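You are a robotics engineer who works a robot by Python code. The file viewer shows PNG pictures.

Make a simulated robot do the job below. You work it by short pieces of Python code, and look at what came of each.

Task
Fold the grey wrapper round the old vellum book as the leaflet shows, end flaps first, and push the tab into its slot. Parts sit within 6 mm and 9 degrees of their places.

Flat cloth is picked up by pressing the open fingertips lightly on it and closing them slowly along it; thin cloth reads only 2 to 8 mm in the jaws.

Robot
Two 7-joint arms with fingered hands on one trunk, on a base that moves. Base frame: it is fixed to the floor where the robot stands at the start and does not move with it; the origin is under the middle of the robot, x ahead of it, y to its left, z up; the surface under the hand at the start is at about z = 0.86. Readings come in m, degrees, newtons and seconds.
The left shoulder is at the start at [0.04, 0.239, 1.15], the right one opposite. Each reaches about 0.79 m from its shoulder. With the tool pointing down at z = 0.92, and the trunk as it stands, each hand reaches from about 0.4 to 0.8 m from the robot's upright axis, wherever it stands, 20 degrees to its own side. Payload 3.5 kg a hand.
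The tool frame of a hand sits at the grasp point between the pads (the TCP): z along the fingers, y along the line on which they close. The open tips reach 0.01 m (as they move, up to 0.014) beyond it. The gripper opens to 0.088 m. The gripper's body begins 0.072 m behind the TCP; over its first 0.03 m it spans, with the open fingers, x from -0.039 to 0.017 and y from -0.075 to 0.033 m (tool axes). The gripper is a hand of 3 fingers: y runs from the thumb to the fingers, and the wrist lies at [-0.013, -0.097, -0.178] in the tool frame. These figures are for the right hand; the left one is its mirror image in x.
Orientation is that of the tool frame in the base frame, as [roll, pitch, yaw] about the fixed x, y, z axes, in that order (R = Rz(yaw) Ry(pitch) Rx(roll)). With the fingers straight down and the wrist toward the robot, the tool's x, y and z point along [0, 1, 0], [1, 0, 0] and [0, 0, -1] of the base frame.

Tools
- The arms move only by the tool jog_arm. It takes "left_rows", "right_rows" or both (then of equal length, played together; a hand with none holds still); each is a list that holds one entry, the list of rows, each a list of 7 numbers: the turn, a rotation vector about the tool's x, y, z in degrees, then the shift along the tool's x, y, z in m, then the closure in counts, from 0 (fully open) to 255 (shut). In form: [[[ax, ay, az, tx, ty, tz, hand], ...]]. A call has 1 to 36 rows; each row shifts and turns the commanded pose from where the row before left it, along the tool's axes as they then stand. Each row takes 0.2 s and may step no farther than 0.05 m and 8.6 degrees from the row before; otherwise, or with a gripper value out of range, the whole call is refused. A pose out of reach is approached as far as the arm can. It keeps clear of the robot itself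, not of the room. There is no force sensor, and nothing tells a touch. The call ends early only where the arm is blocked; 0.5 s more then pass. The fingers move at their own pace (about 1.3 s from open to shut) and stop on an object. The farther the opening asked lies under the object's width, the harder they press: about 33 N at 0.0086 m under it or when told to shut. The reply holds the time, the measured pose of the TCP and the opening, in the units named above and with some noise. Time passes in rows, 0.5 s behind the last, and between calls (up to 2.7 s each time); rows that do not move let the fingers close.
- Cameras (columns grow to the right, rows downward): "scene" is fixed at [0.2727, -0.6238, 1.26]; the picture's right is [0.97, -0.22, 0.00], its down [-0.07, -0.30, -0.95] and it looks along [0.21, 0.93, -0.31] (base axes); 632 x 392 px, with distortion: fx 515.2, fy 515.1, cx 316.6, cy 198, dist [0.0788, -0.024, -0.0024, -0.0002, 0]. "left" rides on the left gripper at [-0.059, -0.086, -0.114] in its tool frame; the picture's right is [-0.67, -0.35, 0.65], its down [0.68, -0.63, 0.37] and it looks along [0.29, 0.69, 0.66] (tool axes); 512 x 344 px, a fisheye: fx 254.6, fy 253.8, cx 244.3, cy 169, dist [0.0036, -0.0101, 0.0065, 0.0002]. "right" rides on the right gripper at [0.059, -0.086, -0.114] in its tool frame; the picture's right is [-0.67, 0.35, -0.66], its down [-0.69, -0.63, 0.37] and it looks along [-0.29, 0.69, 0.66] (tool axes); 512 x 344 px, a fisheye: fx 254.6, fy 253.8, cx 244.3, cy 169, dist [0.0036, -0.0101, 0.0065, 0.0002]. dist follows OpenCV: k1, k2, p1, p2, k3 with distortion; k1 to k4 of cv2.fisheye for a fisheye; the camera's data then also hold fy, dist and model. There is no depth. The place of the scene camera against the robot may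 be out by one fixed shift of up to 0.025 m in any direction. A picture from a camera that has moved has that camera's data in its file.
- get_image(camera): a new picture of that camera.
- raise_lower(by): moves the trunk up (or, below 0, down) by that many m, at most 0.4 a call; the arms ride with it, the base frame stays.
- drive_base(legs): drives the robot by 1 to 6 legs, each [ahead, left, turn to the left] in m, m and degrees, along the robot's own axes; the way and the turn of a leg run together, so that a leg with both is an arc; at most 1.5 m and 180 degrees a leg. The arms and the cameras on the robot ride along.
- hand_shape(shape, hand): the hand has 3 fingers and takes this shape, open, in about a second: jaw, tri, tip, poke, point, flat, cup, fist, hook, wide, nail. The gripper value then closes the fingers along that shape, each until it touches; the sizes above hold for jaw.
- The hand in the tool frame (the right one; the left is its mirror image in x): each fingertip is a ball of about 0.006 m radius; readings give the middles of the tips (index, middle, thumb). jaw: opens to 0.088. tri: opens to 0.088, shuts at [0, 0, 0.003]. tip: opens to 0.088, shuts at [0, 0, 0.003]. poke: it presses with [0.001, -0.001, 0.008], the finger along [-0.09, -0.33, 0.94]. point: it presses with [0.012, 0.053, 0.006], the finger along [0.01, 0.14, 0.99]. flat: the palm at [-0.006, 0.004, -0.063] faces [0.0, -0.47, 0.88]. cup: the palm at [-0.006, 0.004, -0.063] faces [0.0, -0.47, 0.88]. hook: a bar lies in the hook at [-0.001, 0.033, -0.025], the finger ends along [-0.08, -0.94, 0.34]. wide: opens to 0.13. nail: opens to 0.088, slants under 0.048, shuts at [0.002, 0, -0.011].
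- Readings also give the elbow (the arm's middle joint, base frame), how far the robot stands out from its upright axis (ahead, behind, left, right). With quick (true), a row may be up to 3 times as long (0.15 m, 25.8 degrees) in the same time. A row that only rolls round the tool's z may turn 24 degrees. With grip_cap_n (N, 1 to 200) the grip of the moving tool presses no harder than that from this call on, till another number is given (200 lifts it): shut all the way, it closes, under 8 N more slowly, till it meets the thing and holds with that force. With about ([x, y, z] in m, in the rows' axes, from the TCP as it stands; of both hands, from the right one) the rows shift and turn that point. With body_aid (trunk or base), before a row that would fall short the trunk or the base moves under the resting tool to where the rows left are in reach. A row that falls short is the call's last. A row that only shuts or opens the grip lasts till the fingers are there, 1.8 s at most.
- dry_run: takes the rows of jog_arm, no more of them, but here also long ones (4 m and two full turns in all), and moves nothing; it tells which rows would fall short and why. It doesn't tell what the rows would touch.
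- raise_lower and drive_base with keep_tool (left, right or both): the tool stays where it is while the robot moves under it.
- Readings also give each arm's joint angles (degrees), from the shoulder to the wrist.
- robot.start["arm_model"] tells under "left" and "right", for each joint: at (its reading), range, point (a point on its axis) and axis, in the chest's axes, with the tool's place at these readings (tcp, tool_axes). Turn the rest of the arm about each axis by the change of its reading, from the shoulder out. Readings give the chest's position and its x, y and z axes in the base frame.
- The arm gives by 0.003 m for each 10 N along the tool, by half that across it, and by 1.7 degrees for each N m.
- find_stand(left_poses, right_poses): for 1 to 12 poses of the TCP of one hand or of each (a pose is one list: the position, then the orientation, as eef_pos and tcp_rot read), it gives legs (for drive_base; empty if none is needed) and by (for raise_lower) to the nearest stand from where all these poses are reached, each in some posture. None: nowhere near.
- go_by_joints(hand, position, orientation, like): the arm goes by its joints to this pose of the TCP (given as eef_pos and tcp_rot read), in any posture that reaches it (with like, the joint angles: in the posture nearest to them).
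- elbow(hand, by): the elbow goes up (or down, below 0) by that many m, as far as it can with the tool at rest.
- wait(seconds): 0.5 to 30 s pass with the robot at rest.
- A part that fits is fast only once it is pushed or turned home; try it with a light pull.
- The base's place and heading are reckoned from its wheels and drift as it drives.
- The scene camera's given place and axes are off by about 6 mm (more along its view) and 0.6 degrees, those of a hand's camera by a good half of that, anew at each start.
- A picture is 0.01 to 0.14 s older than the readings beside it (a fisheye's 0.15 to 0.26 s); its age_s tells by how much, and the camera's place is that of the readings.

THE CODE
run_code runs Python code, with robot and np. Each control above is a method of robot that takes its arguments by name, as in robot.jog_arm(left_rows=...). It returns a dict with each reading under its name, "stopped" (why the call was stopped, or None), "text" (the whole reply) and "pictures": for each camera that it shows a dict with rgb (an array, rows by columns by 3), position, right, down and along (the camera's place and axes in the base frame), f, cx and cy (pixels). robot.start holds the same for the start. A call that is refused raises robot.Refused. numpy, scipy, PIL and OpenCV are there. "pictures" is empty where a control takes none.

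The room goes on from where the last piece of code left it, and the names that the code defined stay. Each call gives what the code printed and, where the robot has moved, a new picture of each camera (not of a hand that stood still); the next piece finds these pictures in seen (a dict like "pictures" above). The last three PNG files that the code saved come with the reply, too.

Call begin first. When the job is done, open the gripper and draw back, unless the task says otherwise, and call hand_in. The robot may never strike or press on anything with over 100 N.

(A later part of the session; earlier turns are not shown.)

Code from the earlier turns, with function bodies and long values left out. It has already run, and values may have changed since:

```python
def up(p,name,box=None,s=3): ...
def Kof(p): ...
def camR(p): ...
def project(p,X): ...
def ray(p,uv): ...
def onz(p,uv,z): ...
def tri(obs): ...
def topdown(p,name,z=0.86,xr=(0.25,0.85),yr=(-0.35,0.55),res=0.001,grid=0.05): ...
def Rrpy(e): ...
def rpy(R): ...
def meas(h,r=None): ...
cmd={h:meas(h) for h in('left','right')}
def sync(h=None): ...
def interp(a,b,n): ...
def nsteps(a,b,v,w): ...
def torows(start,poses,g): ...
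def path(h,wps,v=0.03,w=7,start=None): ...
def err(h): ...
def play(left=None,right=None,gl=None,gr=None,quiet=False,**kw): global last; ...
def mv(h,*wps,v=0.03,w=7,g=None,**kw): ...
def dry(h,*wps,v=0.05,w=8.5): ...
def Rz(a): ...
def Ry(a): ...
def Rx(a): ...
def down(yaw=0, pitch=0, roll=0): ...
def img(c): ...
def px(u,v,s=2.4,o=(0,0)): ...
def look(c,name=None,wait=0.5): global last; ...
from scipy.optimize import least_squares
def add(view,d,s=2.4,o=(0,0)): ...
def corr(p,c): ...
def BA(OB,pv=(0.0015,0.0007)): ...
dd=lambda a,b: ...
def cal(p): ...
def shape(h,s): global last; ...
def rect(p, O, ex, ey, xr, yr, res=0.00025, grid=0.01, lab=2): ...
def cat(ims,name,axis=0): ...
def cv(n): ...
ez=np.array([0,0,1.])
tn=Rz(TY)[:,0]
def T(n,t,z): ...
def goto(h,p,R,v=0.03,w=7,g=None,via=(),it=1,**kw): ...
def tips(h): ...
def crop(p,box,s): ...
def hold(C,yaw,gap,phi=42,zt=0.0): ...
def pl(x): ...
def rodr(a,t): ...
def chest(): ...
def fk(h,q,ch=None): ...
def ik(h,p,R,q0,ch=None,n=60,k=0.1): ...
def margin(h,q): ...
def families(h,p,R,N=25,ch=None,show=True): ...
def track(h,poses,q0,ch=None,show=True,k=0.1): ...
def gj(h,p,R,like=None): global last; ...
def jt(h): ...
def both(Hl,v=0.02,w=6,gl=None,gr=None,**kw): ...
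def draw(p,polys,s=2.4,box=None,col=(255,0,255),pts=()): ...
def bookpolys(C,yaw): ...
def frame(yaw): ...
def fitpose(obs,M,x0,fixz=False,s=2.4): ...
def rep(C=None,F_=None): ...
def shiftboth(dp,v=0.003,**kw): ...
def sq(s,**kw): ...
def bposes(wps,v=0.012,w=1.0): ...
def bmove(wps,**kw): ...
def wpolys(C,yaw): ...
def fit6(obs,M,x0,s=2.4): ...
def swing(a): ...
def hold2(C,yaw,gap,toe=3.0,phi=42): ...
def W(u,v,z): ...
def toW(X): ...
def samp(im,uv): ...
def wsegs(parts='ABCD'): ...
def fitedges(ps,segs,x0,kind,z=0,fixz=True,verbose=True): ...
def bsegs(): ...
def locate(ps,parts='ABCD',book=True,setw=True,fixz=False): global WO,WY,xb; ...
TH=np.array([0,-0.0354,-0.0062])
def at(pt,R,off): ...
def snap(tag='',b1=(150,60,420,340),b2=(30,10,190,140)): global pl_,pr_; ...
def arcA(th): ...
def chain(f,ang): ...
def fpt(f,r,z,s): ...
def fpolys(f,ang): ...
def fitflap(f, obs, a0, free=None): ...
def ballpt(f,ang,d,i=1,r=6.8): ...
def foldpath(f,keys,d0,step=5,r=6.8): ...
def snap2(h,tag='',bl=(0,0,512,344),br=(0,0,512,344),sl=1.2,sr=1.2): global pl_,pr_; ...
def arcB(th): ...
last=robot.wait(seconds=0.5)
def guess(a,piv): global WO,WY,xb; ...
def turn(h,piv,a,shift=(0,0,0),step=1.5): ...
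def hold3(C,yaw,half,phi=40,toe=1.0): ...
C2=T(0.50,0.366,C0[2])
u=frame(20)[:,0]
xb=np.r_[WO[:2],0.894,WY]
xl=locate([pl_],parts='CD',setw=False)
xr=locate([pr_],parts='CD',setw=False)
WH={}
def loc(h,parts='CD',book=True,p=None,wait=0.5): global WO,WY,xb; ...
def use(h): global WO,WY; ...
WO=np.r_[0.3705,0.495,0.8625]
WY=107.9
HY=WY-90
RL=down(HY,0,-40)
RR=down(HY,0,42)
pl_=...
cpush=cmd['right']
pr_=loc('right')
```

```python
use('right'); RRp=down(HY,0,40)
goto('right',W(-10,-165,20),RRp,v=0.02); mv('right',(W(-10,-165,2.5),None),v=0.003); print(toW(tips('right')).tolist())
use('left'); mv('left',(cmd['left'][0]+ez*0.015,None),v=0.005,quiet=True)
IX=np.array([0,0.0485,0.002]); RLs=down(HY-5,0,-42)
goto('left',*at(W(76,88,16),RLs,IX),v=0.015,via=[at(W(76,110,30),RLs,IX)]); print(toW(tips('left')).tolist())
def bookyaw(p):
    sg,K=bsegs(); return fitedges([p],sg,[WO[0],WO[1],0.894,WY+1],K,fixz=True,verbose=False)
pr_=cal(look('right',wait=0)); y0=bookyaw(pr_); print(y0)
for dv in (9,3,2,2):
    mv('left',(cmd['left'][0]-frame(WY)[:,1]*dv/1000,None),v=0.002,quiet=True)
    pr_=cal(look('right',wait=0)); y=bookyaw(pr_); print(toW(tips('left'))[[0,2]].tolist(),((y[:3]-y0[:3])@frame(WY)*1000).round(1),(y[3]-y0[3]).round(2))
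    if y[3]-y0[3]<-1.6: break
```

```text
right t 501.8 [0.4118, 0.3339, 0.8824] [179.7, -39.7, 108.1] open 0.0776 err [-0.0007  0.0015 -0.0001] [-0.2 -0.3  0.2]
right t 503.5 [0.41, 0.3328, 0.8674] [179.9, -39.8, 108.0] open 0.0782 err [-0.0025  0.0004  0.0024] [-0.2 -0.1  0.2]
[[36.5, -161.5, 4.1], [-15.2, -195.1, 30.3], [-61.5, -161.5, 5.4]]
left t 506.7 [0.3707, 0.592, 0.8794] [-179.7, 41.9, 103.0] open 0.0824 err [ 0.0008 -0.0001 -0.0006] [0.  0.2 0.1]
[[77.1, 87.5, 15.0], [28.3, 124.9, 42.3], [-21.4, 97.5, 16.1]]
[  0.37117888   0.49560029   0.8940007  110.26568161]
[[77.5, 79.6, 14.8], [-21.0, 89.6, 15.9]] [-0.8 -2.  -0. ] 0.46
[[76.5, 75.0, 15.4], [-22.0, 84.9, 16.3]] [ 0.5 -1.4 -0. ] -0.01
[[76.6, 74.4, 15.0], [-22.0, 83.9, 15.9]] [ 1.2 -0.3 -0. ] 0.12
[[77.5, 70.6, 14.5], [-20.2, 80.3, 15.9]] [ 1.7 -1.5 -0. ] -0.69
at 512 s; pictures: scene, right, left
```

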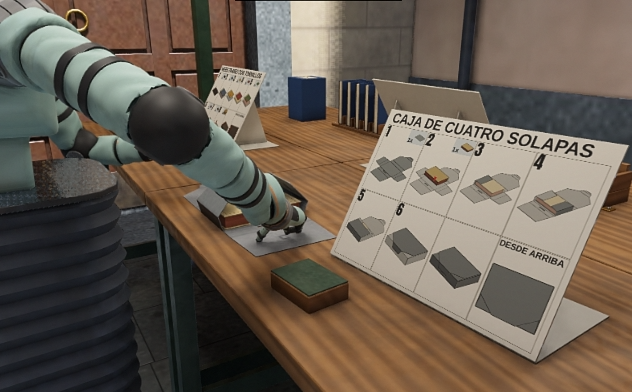

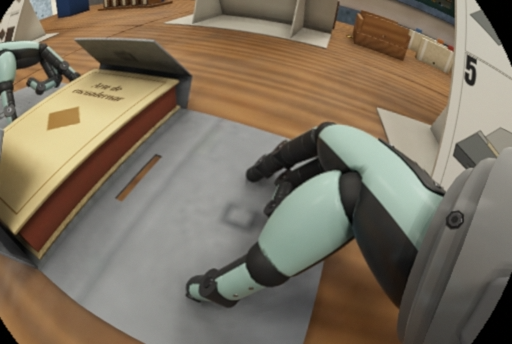

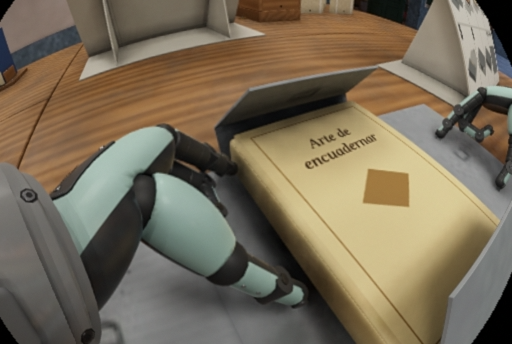

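```python
mv('left',(cmd['left'][0]-frame(WY)[:,1]*0.002,None),v=0.001,quiet=True); print(toW(tips('left'))[[0,2]].tolist())
mv('left',(cmd['left'][0]+frame(WY)[:,1]*0.015,None),v=0.005,quiet=True)
goto('left',W(20,200,130),down(HY,-5,-35)); jt('left')
pl_=loc('left')
print('tab scoop'); families('left',*at(W(0,310,10),down(WY+180,18),TH))
```

```text
[[77.2, 69.4, 13.6], [-21.8, 78.0, 14.9]]
left t 518.1 [0.3317, 0.6898, 0.9936] [-175.1, 34.7, 107.5] open 0.0824 err [ 0.0016 -0.0013  0.0011] [ 0.3  0.  -0.1]
left [28.0, 36.1, -20.9, 109.5, 74.1, -81.2, 70.9] elbow [-0.0441, 0.8476, 1.0385]
fit [  0.3727   0.4951   0.8622 107.9526] n 123 med px 0.17
book rel [ 0.4 -3.7 31.8] 0.61
tab scoop
left [  32.   37.  -24.   69. -108.   94.   66.] margin 56 elbow [-0.03  0.85  1.05]
left [ 65.  55. -97.  71. -29.  59.  50.] margin 50 elbow [0.03 0.9  1.19]
left [  30.   33.  -16.   69.  123. -100.  -54.] margin 41 elbow [-0.02  0.83  1.04]
left [  81.   49. -129.   70. -143.  -60. -119.] margin 18 elbow [0.07 0.88 1.24]
left [ 81.  -6. 128.  70.  73. 138. -24.] margin 17 elbow [0.17 0.67 1.16]
left [  81.   -6.  128.   70.   -1. -139.  -98.] margin 17 elbow [0.17 0.67 1.16]
at 519 s; pictures: scene, left
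```

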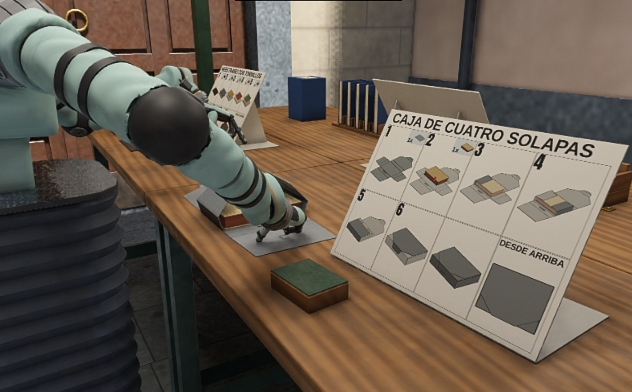

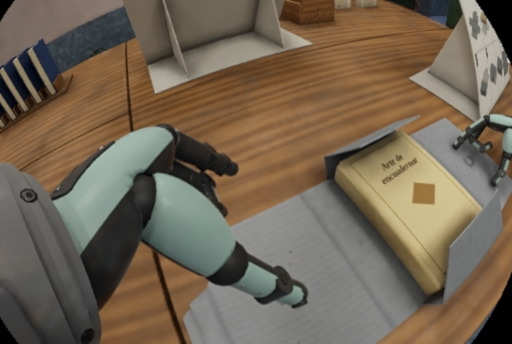

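```python
shape('left','nail'); RT=down(WY+180,18)
w1=at(W(0,315,70),RT,TH); print(dry('left',w1))
goto('left',*w1,g=90); jt('left')
use('right'); mv('right',(cmd['right'][0]+ez*0.02,None),v=0.006,quiet=True)
goto('right',W(-20,-150,120),down(HY,0,40),it=0); pr_=loc('right')
RRd=down(HY,0,25)
print(dry('right',(W(0,0,130),RRd),(W(0,150,110),RRd),(W(0,150,3),RRd)))
use('left'); pl_=cal(look('left',wait=0)); rect(pl_,W(0,0,-0.5),frame(WY)[:,0],frame(WY)[:,1],(-0.07,0.07),(0.23,0.33),res=0.000125,grid=0.005).save('a.png')
```

```text
left nail 0.0824 [[0.0002, 0.0496, 0.002], [0.0065, -0.003, -0.0399], [-0.0001, -0.0498, 0.0009]]
every row is in reach
left fingertips at the last pose, as now bent (base frame): [[0.304, 0.714, 0.952], [0.291, 0.776, 0.976], [0.274, 0.804, 0.923]]
left t 525.6 [0.2853, 0.7616, 0.9383] [162.4, 0.4, 18.1] open 0.0572 err [-0.0013  0.0007  0.0008] [0.3 0.5 0.1]
left [31.4, 38.2, -16.3, 79.2, 128.1, -101.9, -43.4] elbow [-0.0298, 0.8597, 1.057]
right t 528.0 [0.3974, 0.3414, 0.9809] [179.6, -39.6, 108.0] open 0.0876 err [-0.001  -0.0022 -0.0016] [-0.3 -0.4  0. ]
fit [  0.3723   0.4936   0.8622 107.7514] n 129 med px 0.18
book rel [ 0.2 -2.9 31.8] 0.91
every row is in reach
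right fingertips at the last pose, as now bent (base frame): [[0.374, 0.651, 0.864], [0.332, 0.611, 0.899], [0.28, 0.621, 0.865]]
at 528 s; pictures: scene, right, left, a.png
```

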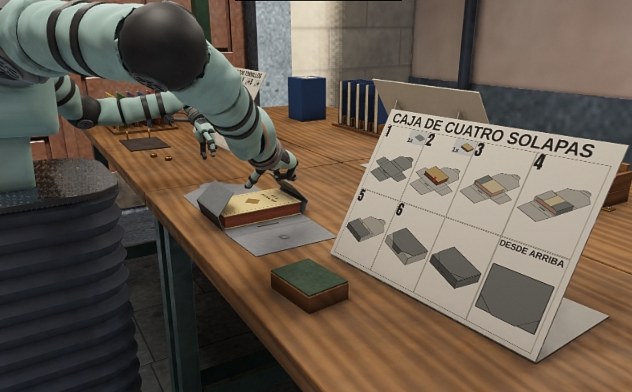

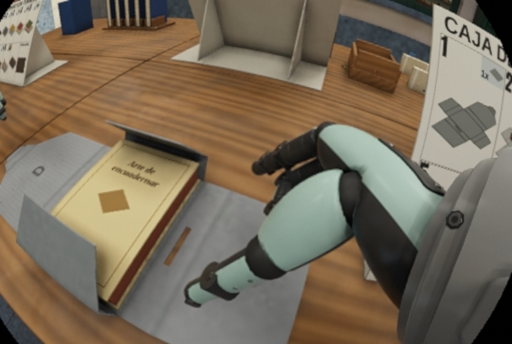

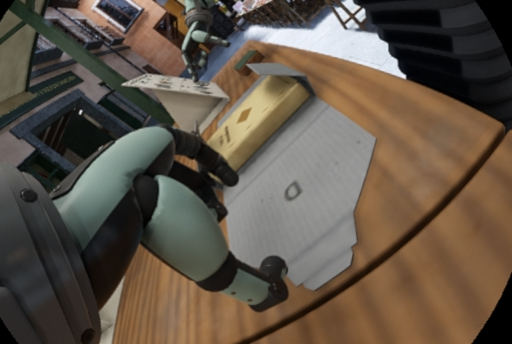

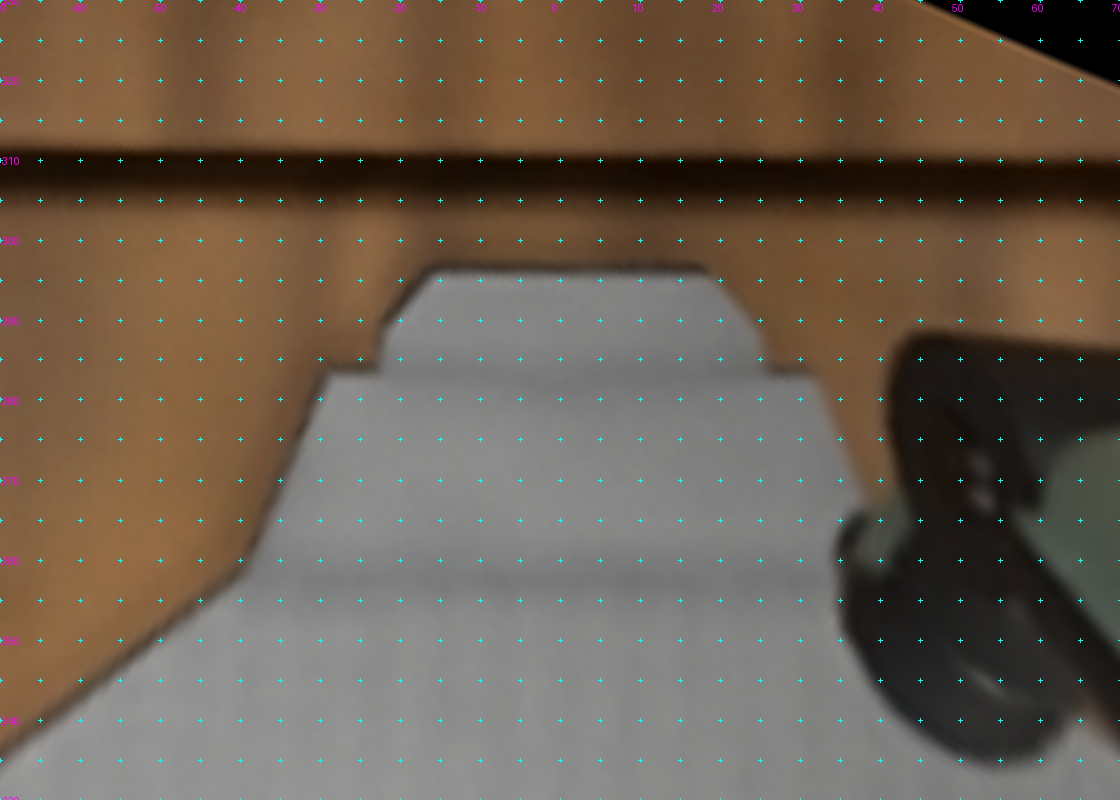

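```python
use('right')
goto('right',W(0,155,25),RRd,via=[(W(0,-40,135),RRd),(W(0,150,125),RRd)]); jt('right')
mv('right',(W(0,155,3.0),None),v=0.004); print(toW(tips('right')).tolist())
use('left')
goto('left',*at(W(1.5,305,13),RT,TH),v=0.012); print(last['left_fingertips'])
pl_=cal(look('left')); pr_=cal(look('right',wait=0))
rect(pl_,W(0,0,-0.5),frame(WY)[:,0],frame(WY)[:,1],(-0.07,0.07),(0.23,0.33),res=0.000125,grid=0.005).save('a.png'); up(pr_,'b.png',(0,0,256,200),4)
```

```text
right t 533.1 [0.3266, 0.6405, 0.885] [-179.9, -25.2, 107.5] open 0.0876 err [ 0.0016 -0.0007 -0.0025] [ 0.2  0.1 -0.2]
right [64.6, 23.9, -85.7, 93.8, 38.0, -68.3, 134.4] elbow [0.3103, 0.2541, 1.1285]
right t 534.8 [0.3263, 0.6398, 0.8671] [-179.8, -25.4, 107.6] open 0.0882 err [ 0.0013 -0.0014  0.0016] [ 0.3  0.3 -0. ]
[[49.4, 155.1, 2.6], [-2.1, 129.3, 36.9], [-50.1, 156.0, 4.3]]
left t 537.5 [0.2922, 0.7512, 0.8789] [162.0, 0.1, 18.0] open 0.0572 err [ 0.0011 -0.0007 -0.0016] [-0.   0.1  0. ]
[[0.0006, 0.0339, -0.0041], [0.0065, -0.0034, -0.0384], [-0.0007, -0.0355, -0.0055]]
at 538 s; pictures: scene, right, left, a.png, b.png
```

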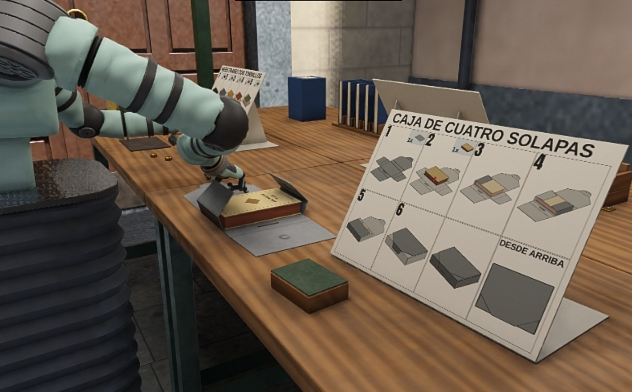

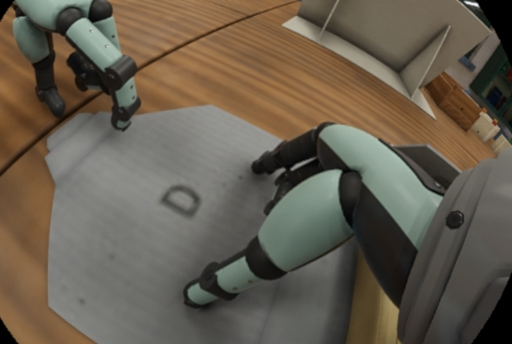

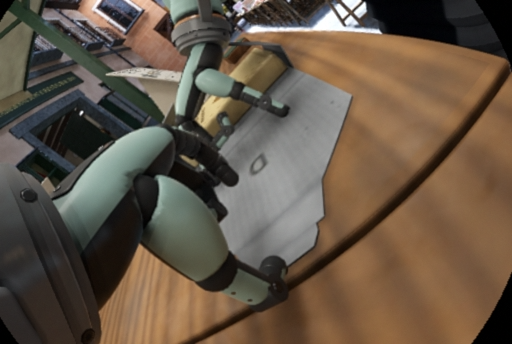

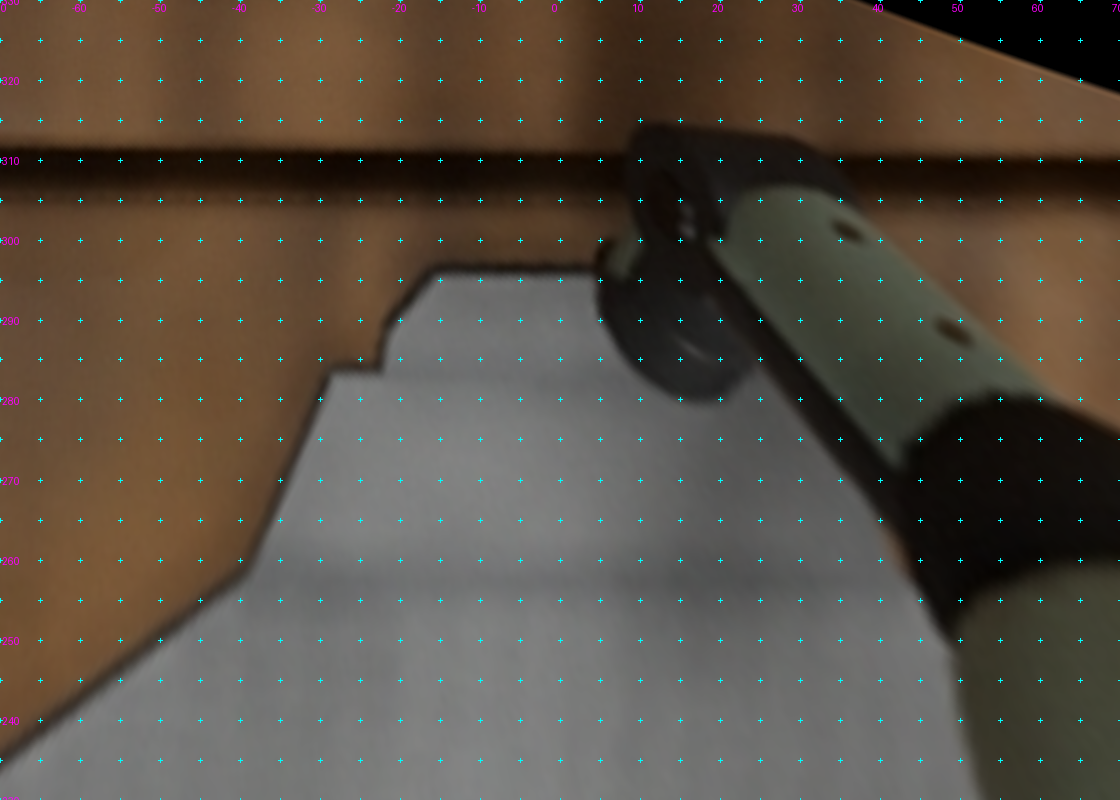

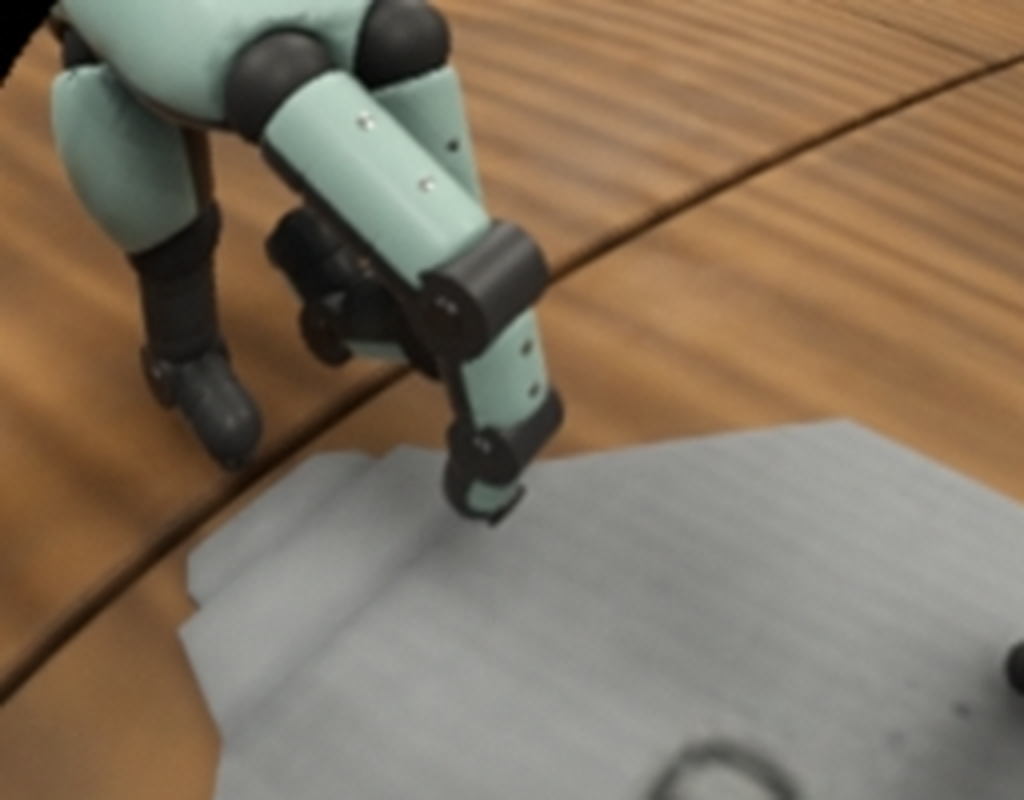

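```python
ims=[];im2=[]; kw=dict(bl=(220,170,360,320),sl=3,br=(20,70,130,190),sr=4)
for z in (6,3,1.8):
    mv('left',at(W(1.5,304,z),RT,TH),v=0.003,quiet=True); print(z,toW(tips('left'))[2],err('left')[0])
mv('left',at(W(1.5,294.8,2.2),RT,TH),v=0.0015,quiet=True); snap2('left',**kw)
def arcT(th):
    pre=3.5-2*min(th,90)/90; t=np.radians(th)
    return at(W(1.5,283.3+(13-pre)*np.cos(t)+2.2,-1+(13-pre)*np.sin(t)+6.0),RT,TH)
play(left=[arcT(t) for t in range(0,46,5)],quiet=True); snap2('left',**kw)
cat(ims,'a.png',1);cat(im2,'b.png',1)
```

```text
6 [  1.  305.4   4.2] [-0.0002  0.0015 -0.0011]
3 [  0.9 305.7   5.7] [-0.0011  0.0014  0.001 ]
1.8 [  0.7 304.2   4.6] [-0.0012  0.0014  0.0024]
 [[2.8, 233.0, 24.7], [2.2, 301.3, 4.9]] [0.5 4.9 3.5]
 [[3.1, 228.9, 33.6], [2.1, 294.6, 15.9]] [1.1 2.6 1.9]
at 545 s; pictures: scene, right, left, a.png, b.png
```

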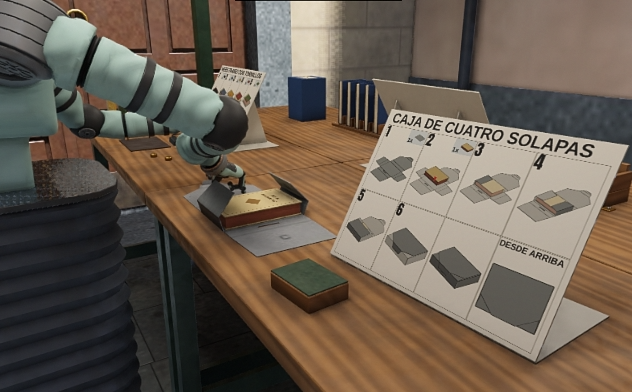

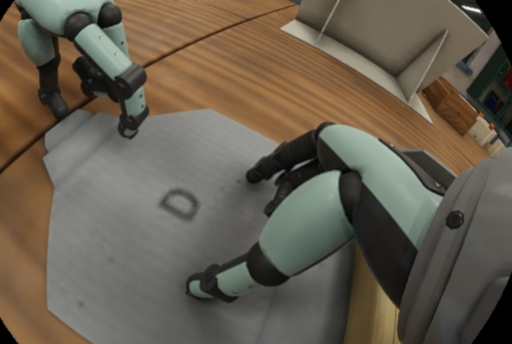

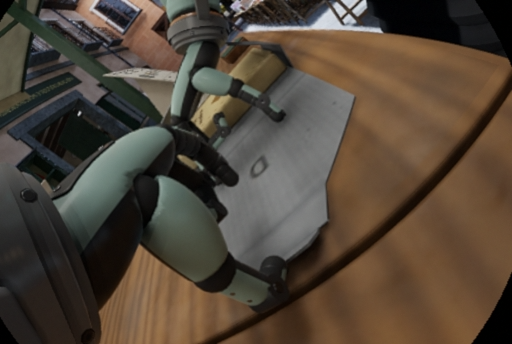

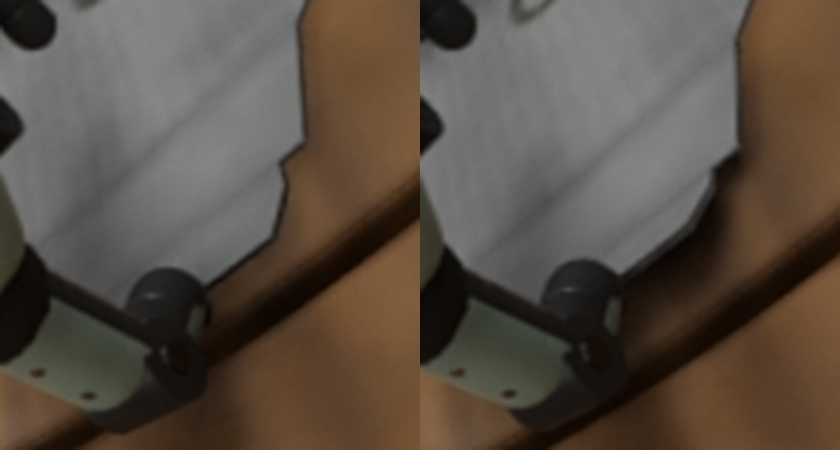

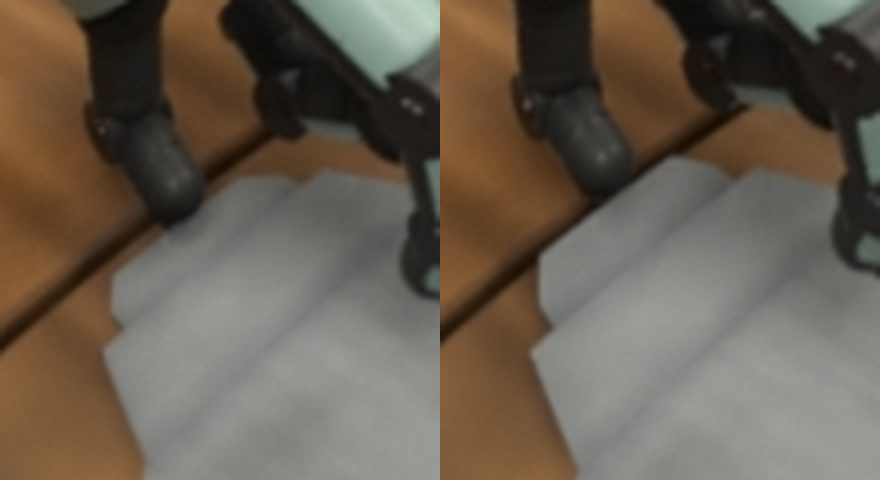

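```python
ims=[];im2=[]
def arcT(th):
    pre=3.5-2*min(th,90)/90; t=np.radians(th)
    return at(W(1.5,283.3+(13-pre)*np.cos(t)+2.2-min(1.5,(th-45)/30),-1+(13-pre)*np.sin(t)+6.0-min(1.5,(th-45)/20)),RT,TH)
play(left=[arcT(t) for t in range(50,91,5)],quiet=True); snap2('left',**kw)
play(left=[arcT(t) for t in range(95,111,5)],quiet=True); snap2('left',**kw)
cat(ims,'a.png',1);cat(im2,'b.png',1)
```

```text
[[2.1, 217.0, 34.1], [1.3, 283.0, 14.0]] [ 0.2 -0.5 -0.3]
 [[2.1, 213.4, 33.6], [1.3, 279.5, 13.5]] [ 0.2 -0.1 -0.1]
at 552 s; pictures: scene, left, a.png, b.png
```

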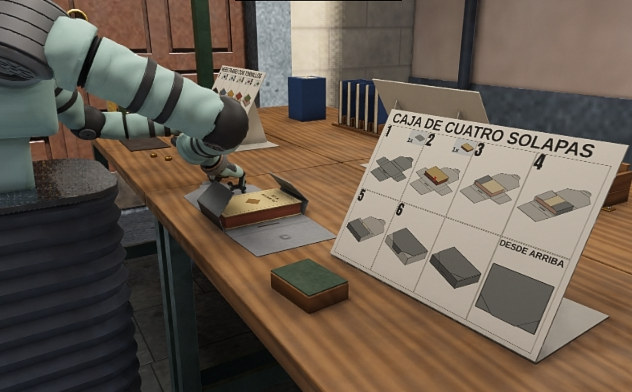

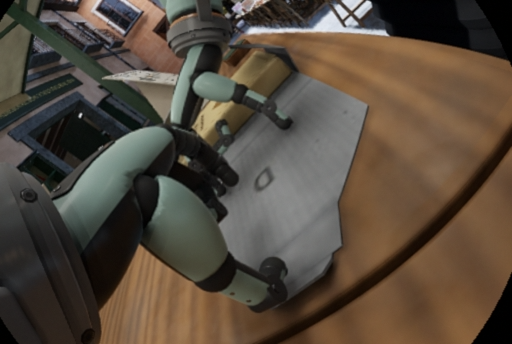

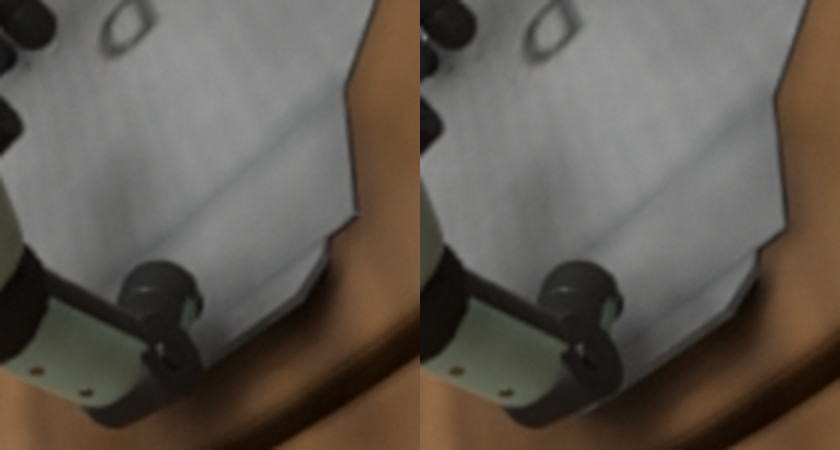

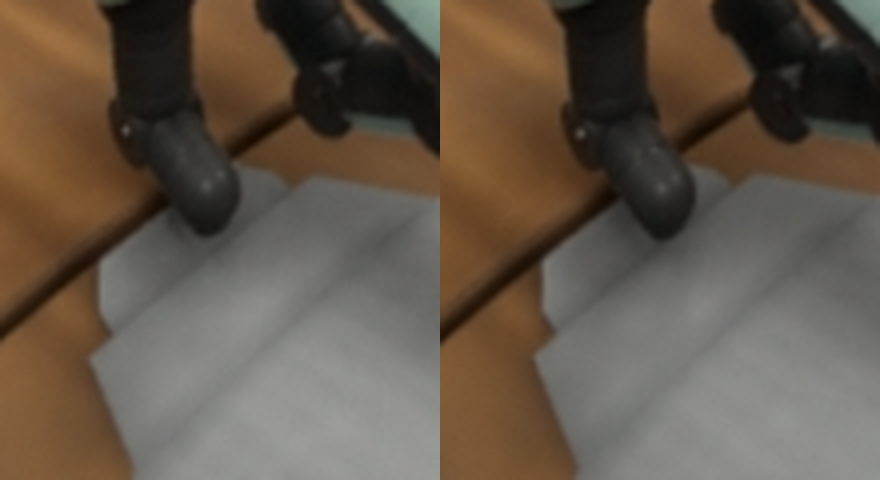

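```python
ims=[];im2=[]
mv('left',at(W(1.5,281,24),RT,TH),at(W(1.5,304,24),RT,TH),at(W(1.5,304,5.5),RT,TH),v=0.005,quiet=True); snap2('left',**kw)
def ballT(th):
    d=11-3*max(0,th-65)/55; t=np.radians(th)
    return at(W(1.5,283.3+d*np.cos(t)+6.6*np.sin(t),-1+d*np.sin(t)-6.6*np.cos(t)),RT,TH)
mv('left',at(W(1.5,298,5.0),RT,TH),ballT(65),v=0.001,quiet=True); snap2('left',**kw)
play(left=[ballT(t) for t in range(70,96,5)],quiet=True); snap2('left',**kw)
cat(ims,'a.png',1);cat(im2,'b.png',1)
```

```text
[[2.0, 236.9, 24.8], [1.2, 302.9, 4.7]] [ 0.1 -0.6 -0.1]
 [[1.9, 227.5, 24.1], [1.0, 293.5, 4.0]] [-0.1  0.1 -1.5]
 [[2.0, 222.3, 27.8], [1.2, 288.3, 7.8]] [ 0.1 -0.3 -0.5]
at 561 s; pictures: scene, left, a.png, b.png
```

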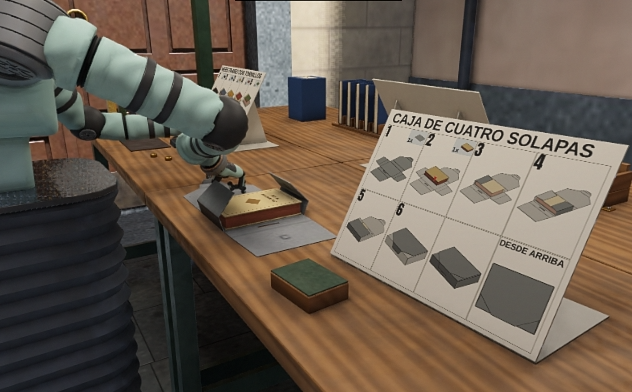

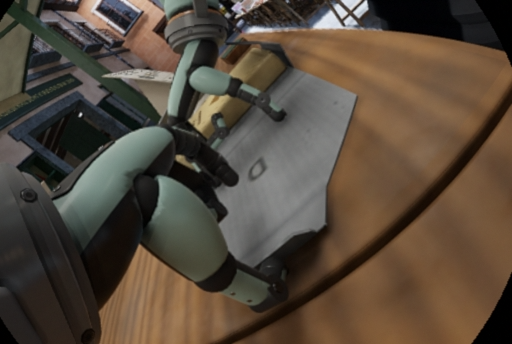

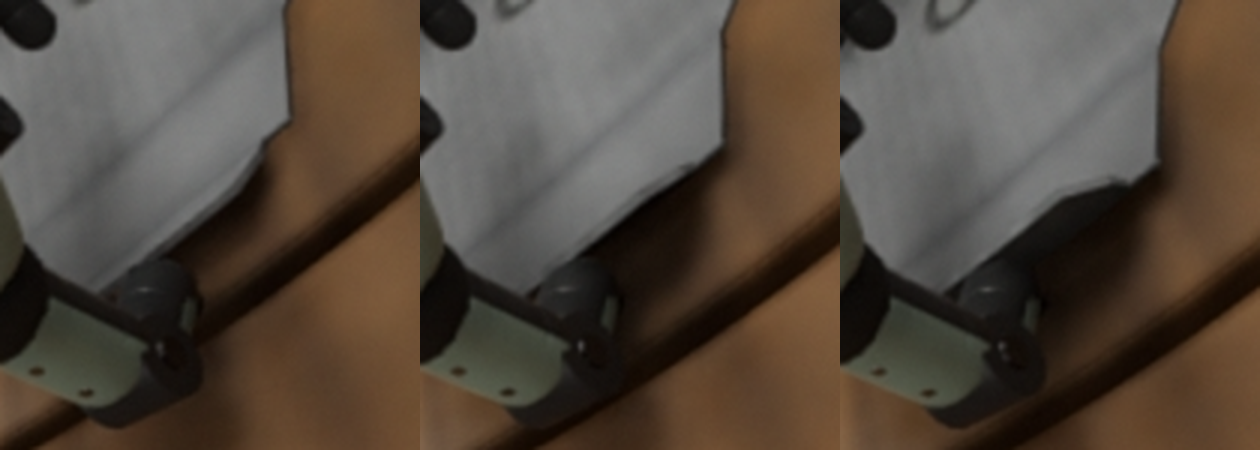

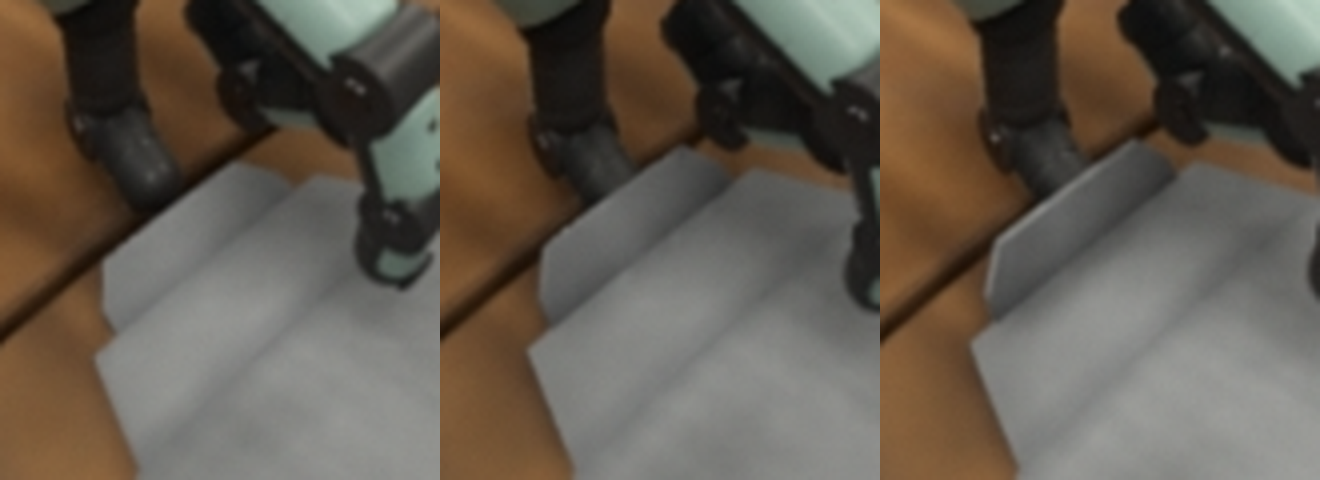

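```python
ims=[];im2=[]
play(left=[ballT(t) for t in range(100,126,5)],quiet=True); snap2('left',**kw); held=(pl_,pr_)
mv('left',at(W(1.5,300,9),RT,TH),v=0.003,quiet=True); last=robot.wait(seconds=0.5); snap2('left',**kw)
BL=(260,170,360,290); BR=(30,85,130,205)
cat([crop(held[0],BL,6),crop(pl_,BL,6)],'a.png',1);cat([crop(held[1],BR,6),crop(pr_,BR,6)],'b.png',1)
```

```text
[[2.3, 219.9, 29.0], [0.5, 286.4, 9.6]] [0.4 2.2 0.4]
 [[3.1, 232.4, 28.5], [2.8, 297.7, 8.7]] [ 1.1 -1.1  0.1]
at 567 s; pictures: scene, left, a.png, b.png
```

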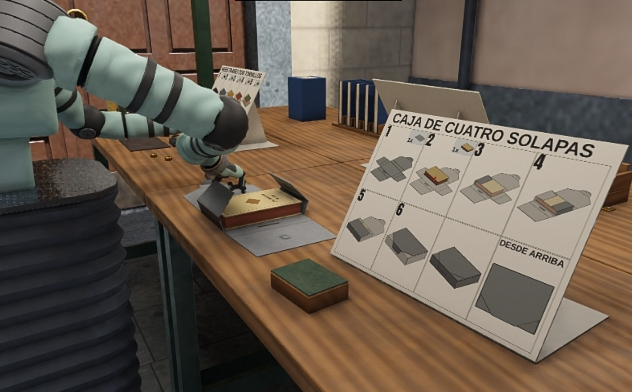

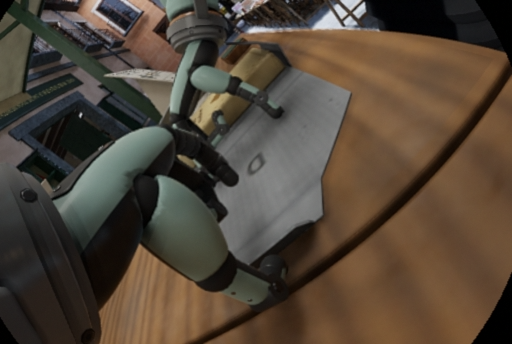

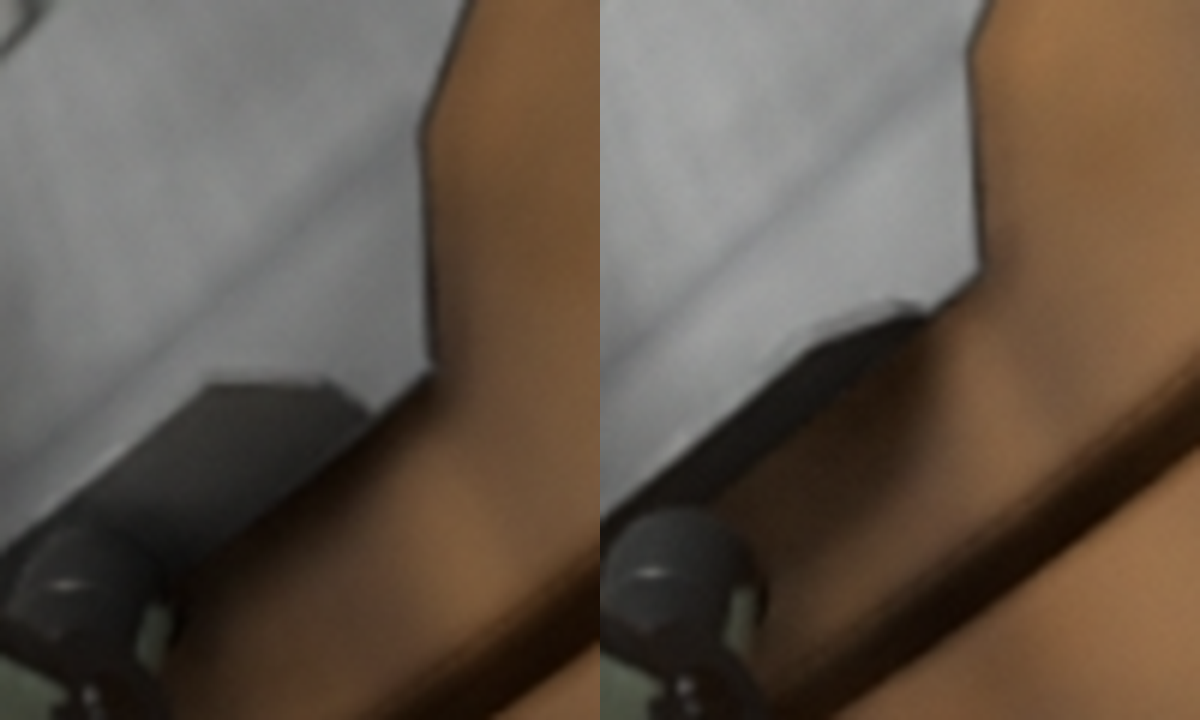

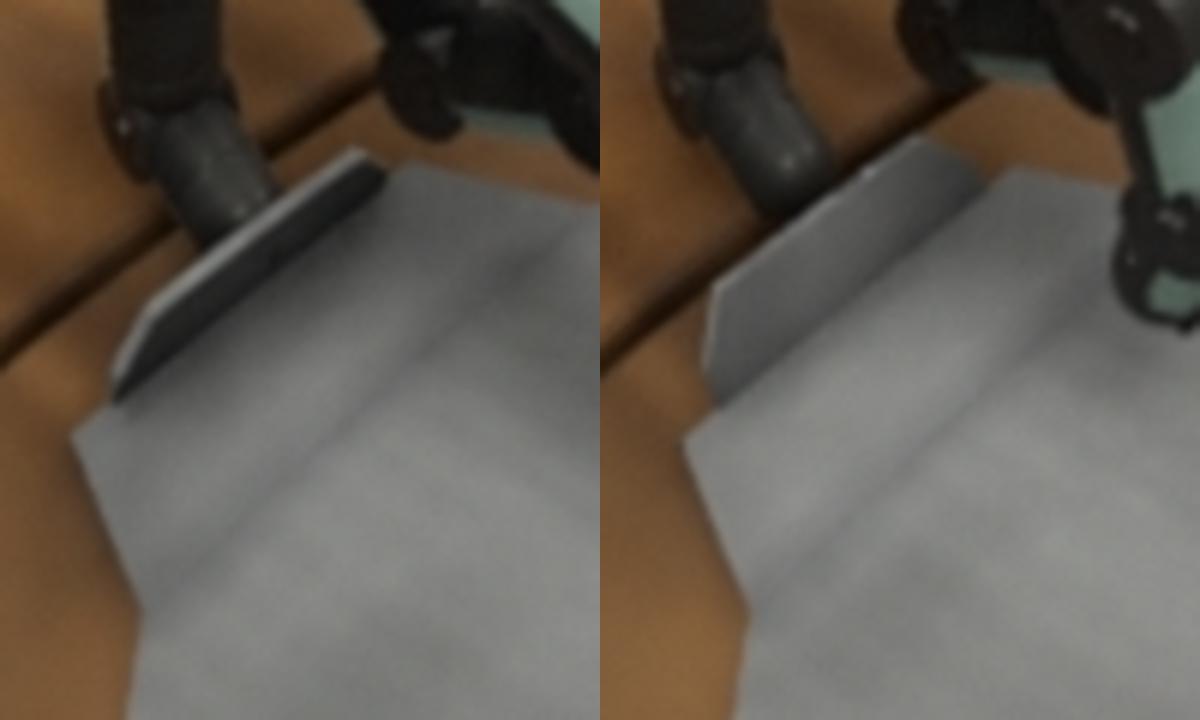

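```python
def tipfit(obs,a0=(0,80),h3=(258,-0.5)):
    # obs: list of (picture,{name:pixel}); own 2D shift for each picture
    def pts(a):
        t3=np.radians(a[0]); t4=np.radians(a[0]+a[1]); H3=np.array(h3); H4=H3+25.3*np.array([np.cos(t3),np.sin(t3)]); E=H4+13*np.array([np.cos(t4),np.sin(t4)])
        o={}
        for n,sg in(('-',-1),('+',1)):
            o['e'+n]=W(1.5+sg*17,*E); o['b'+n]=W(1.5+sg*24.3,*H4); o['f'+n]=W(1.5+sg*30.5,*H4); o['h'+n]=W(1.5+sg*40,*H3)
        return o
    def f(x):
        o=pts(x); r=[]
        for p,d in obs:
            e=np.array([project(p,o[k])[0]-np.array(d[k]) for k in d]); r+=list((e-e.mean(0)).ravel())
        return np.array(r)
    r=least_squares(f,np.array(a0,float)); print('front,tab',r.x.round(1),'rms',np.sqrt(np.mean(r.fun**2)).round(2)); return r.x
def PX(d,s,o,dx=0): return {k:px(v[0]-dx,v[1],s,o) for k,v in d.items()}
oL=(pl_,PX({'e-':(805,345),'b-':(930,316),'f-':(980,270),'h-':(968,52)},6,BL[:2],600))
oR=(pr_,PX({'e-':(716,285),'e+':(920,137),'b-':(720,408),'b+':(990,183),'f-':(684,441),'f+':(1015,168),'h-':(750,612)},6,BR[:2],600))
tipfit([oL]);tipfit([oR]);tipfit([oL,oR])
oL=(held[0],PX({'e-':(205,380),'b-':(372,413),'f-':(433,368),'h-':(420,132)},6,BL[:2]))
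oR=(held[1],PX({'e-':(152,305),'e+':(358,152),'b-':(113,403),'b+':(388,177),'f-':(70,436),'f+':(410,162),'h-':(142,610)},6,BR[:2]))
tipfit([oL]);tipfit([oR]);tipfit([oL,oR])
```

```text
front,tab [ 2.9 65.1] rms 0.36
front,tab [ 3.  68.3] rms 0.75
front,tab [ 2.8 65.9] rms 0.65
front,tab [  6.5 100.6] rms 0.21
front,tab [  5.9 104.1] rms 0.85
front,tab [  6.1 103.2] rms 0.7
at 567 s; pictures: none, as the robot has not moved
```

```python
ims=[];im2=[]
mv('left',at(W(1.5,292,7.5),RT,TH),at(W(1.5,285,9.5),RT,TH),at(W(1.5,280.3,9.8),RT,TH),v=0.001,quiet=True); snap2('left',**kw); held=(pl_,pr_)
mv('left',at(W(1.5,286,10.5),RT,TH),at(W(1.5,299,9),RT,TH),v=0.002,quiet=True); last=robot.wait(seconds=0.5); snap2('left',**kw)
cat([crop(held[0],BL,6),crop(pl_,BL,6)],'a.png',1);cat([crop(held[1],BR,6),crop(pr_,BR,6)],'b.png',1)
```

```text
[[1.9, 216.7, 30.1], [0.4, 283.8, 10.8]] [0.  2.9 1. ]
 [[1.9, 231.2, 29.9], [1.8, 297.2, 11.1]] [ 0.  -1.3  1.5]
at 577 s; pictures: scene, a.png, b.png
```

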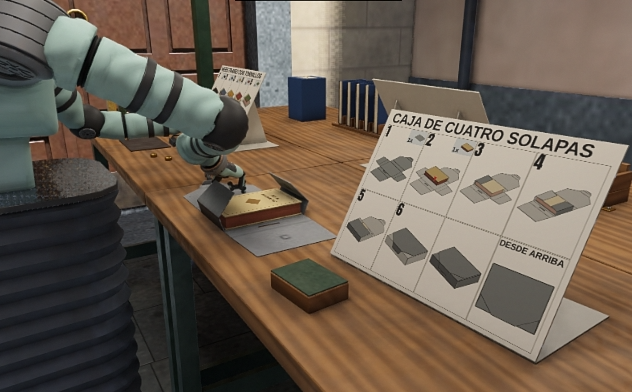

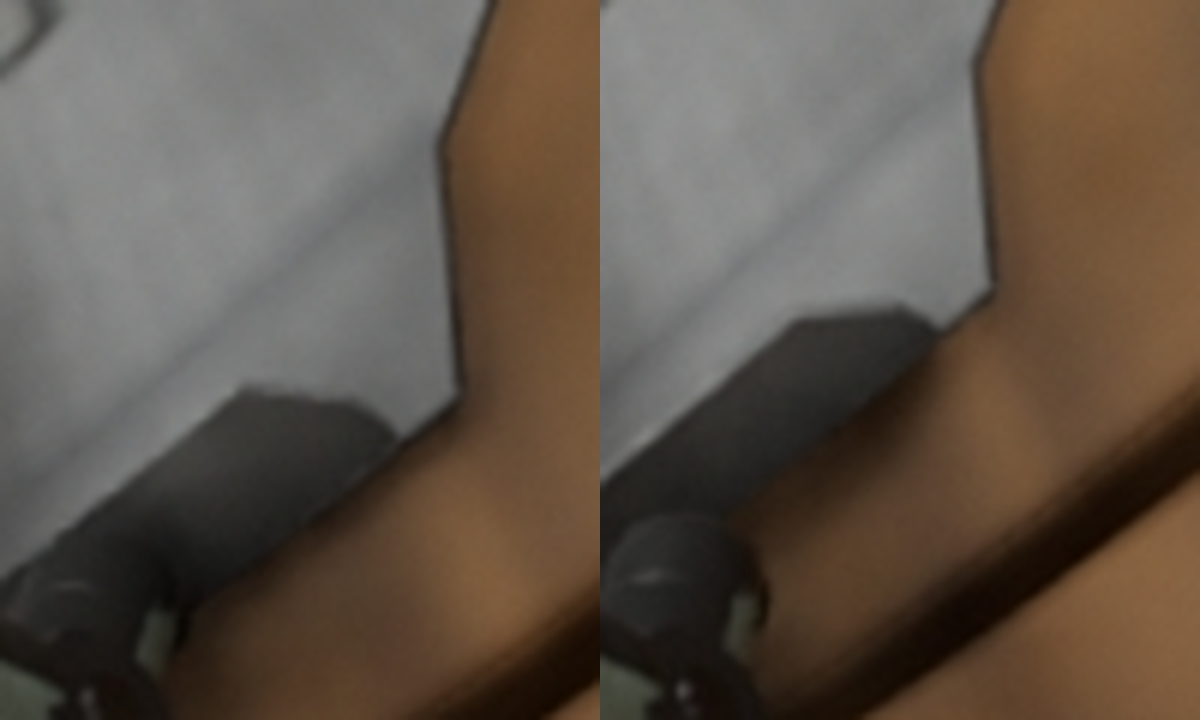

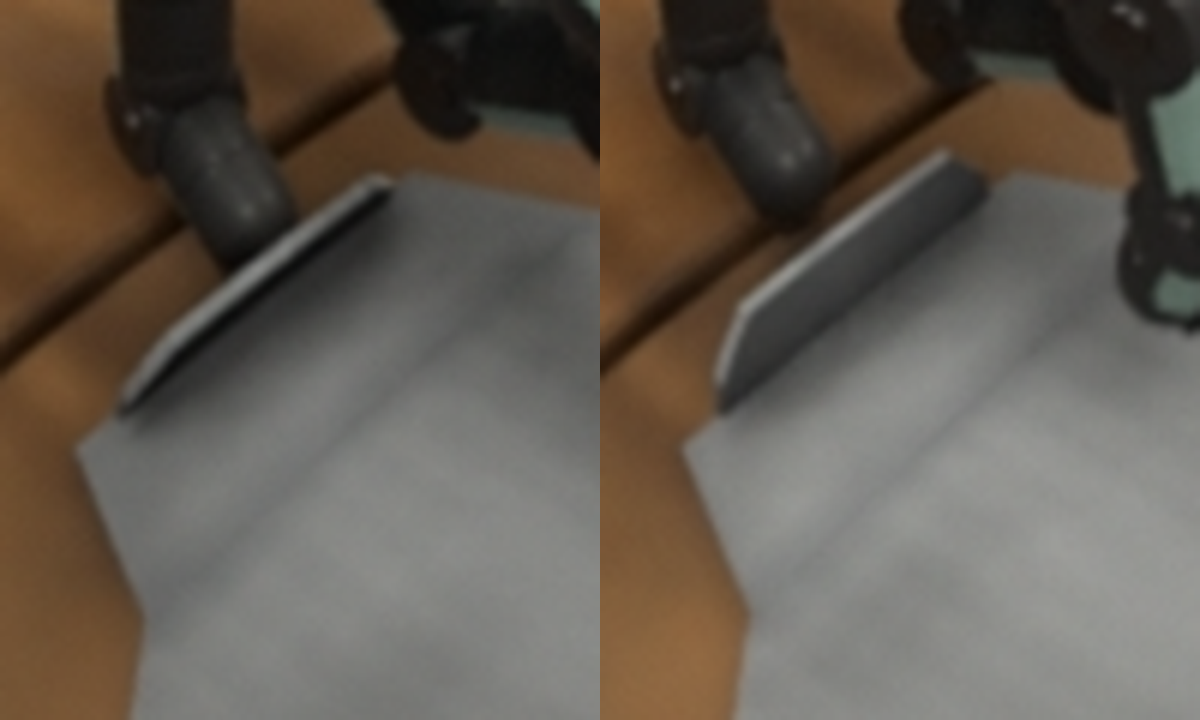

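```python
oL=(pl_,PX({'e-':(794,318),'b-':(942,335),'f-':(995,290),'h-':(974,65)},6,BL[:2],600))
oR=(pr_,PX({'e-':(744,308),'e+':(946,155),'b-':(720,412),'b+':(990,187),'f-':(683,446),'f+':(1015,172),'h-':(750,615)},6,BR[:2],600))
tipfit([oL]);tipfit([oR]);tipfit([oL,oR])
oL=(held[0],PX({'e-':(243,388),'b-':(398,440),'f-':(461,395),'h-':(439,148)},6,BL[:2]))
oR=(held[1],PX({'e-':(170,335),'e+':(376,180),'b-':(118,413),'b+':(394,190),'f-':(76,449),'f+':(412,173),'h-':(146,615)},6,BR[:2]))
tipfit([oL]);tipfit([oR]);tipfit([oL,oR])
```

```text
front,tab [ 0.5 93.5] rms 0.28
front,tab [ 2.2 96.3] rms 0.76
front,tab [ 0.8 95.5] rms 0.66
front,tab [  3.2 122. ] rms 0.56
front,tab [  2.6 119.3] rms 0.87
front,tab [  3.1 119.4] rms 0.78
at 577 s; pictures: none, as the robot has not moved
```

```python
ims=[];im2=[]; kw=dict(bl=(220,150,380,320),sl=2.7,br=(20,50,160,200),sr=3)
mv('left',at(W(1.5,296,5),RT,TH),at(W(1.5,296,2.5),RT,TH),v=0.003,quiet=True)
mv('left',at(W(1.5,284.0,2.5),RT,TH),v=0.0015,quiet=True); snap2('left',**kw)
def arcF(th):
    t=np.radians(th); r=26-2.3
    return at(W(1.5,258+r*np.cos(t)+2.2,-1+r*np.sin(t)+5.0),RT,TH)
play(left=[arcF(t) for t in range(0,26,3)],quiet=True); snap2('left',**kw)
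cat(ims,'a.png',1);cat(im2,'b.png',1)
```

```text
[[1.0, 219.3, 23.3], [0.2, 286.8, 3.9]] [-1.1  1.9  1.5]
 [[1.8, 217.9, 31.6], [1.7, 283.9, 12.4]] [-0.1  2.7 -1.4]
at 585 s; pictures: scene, right, left, a.png, b.png
```

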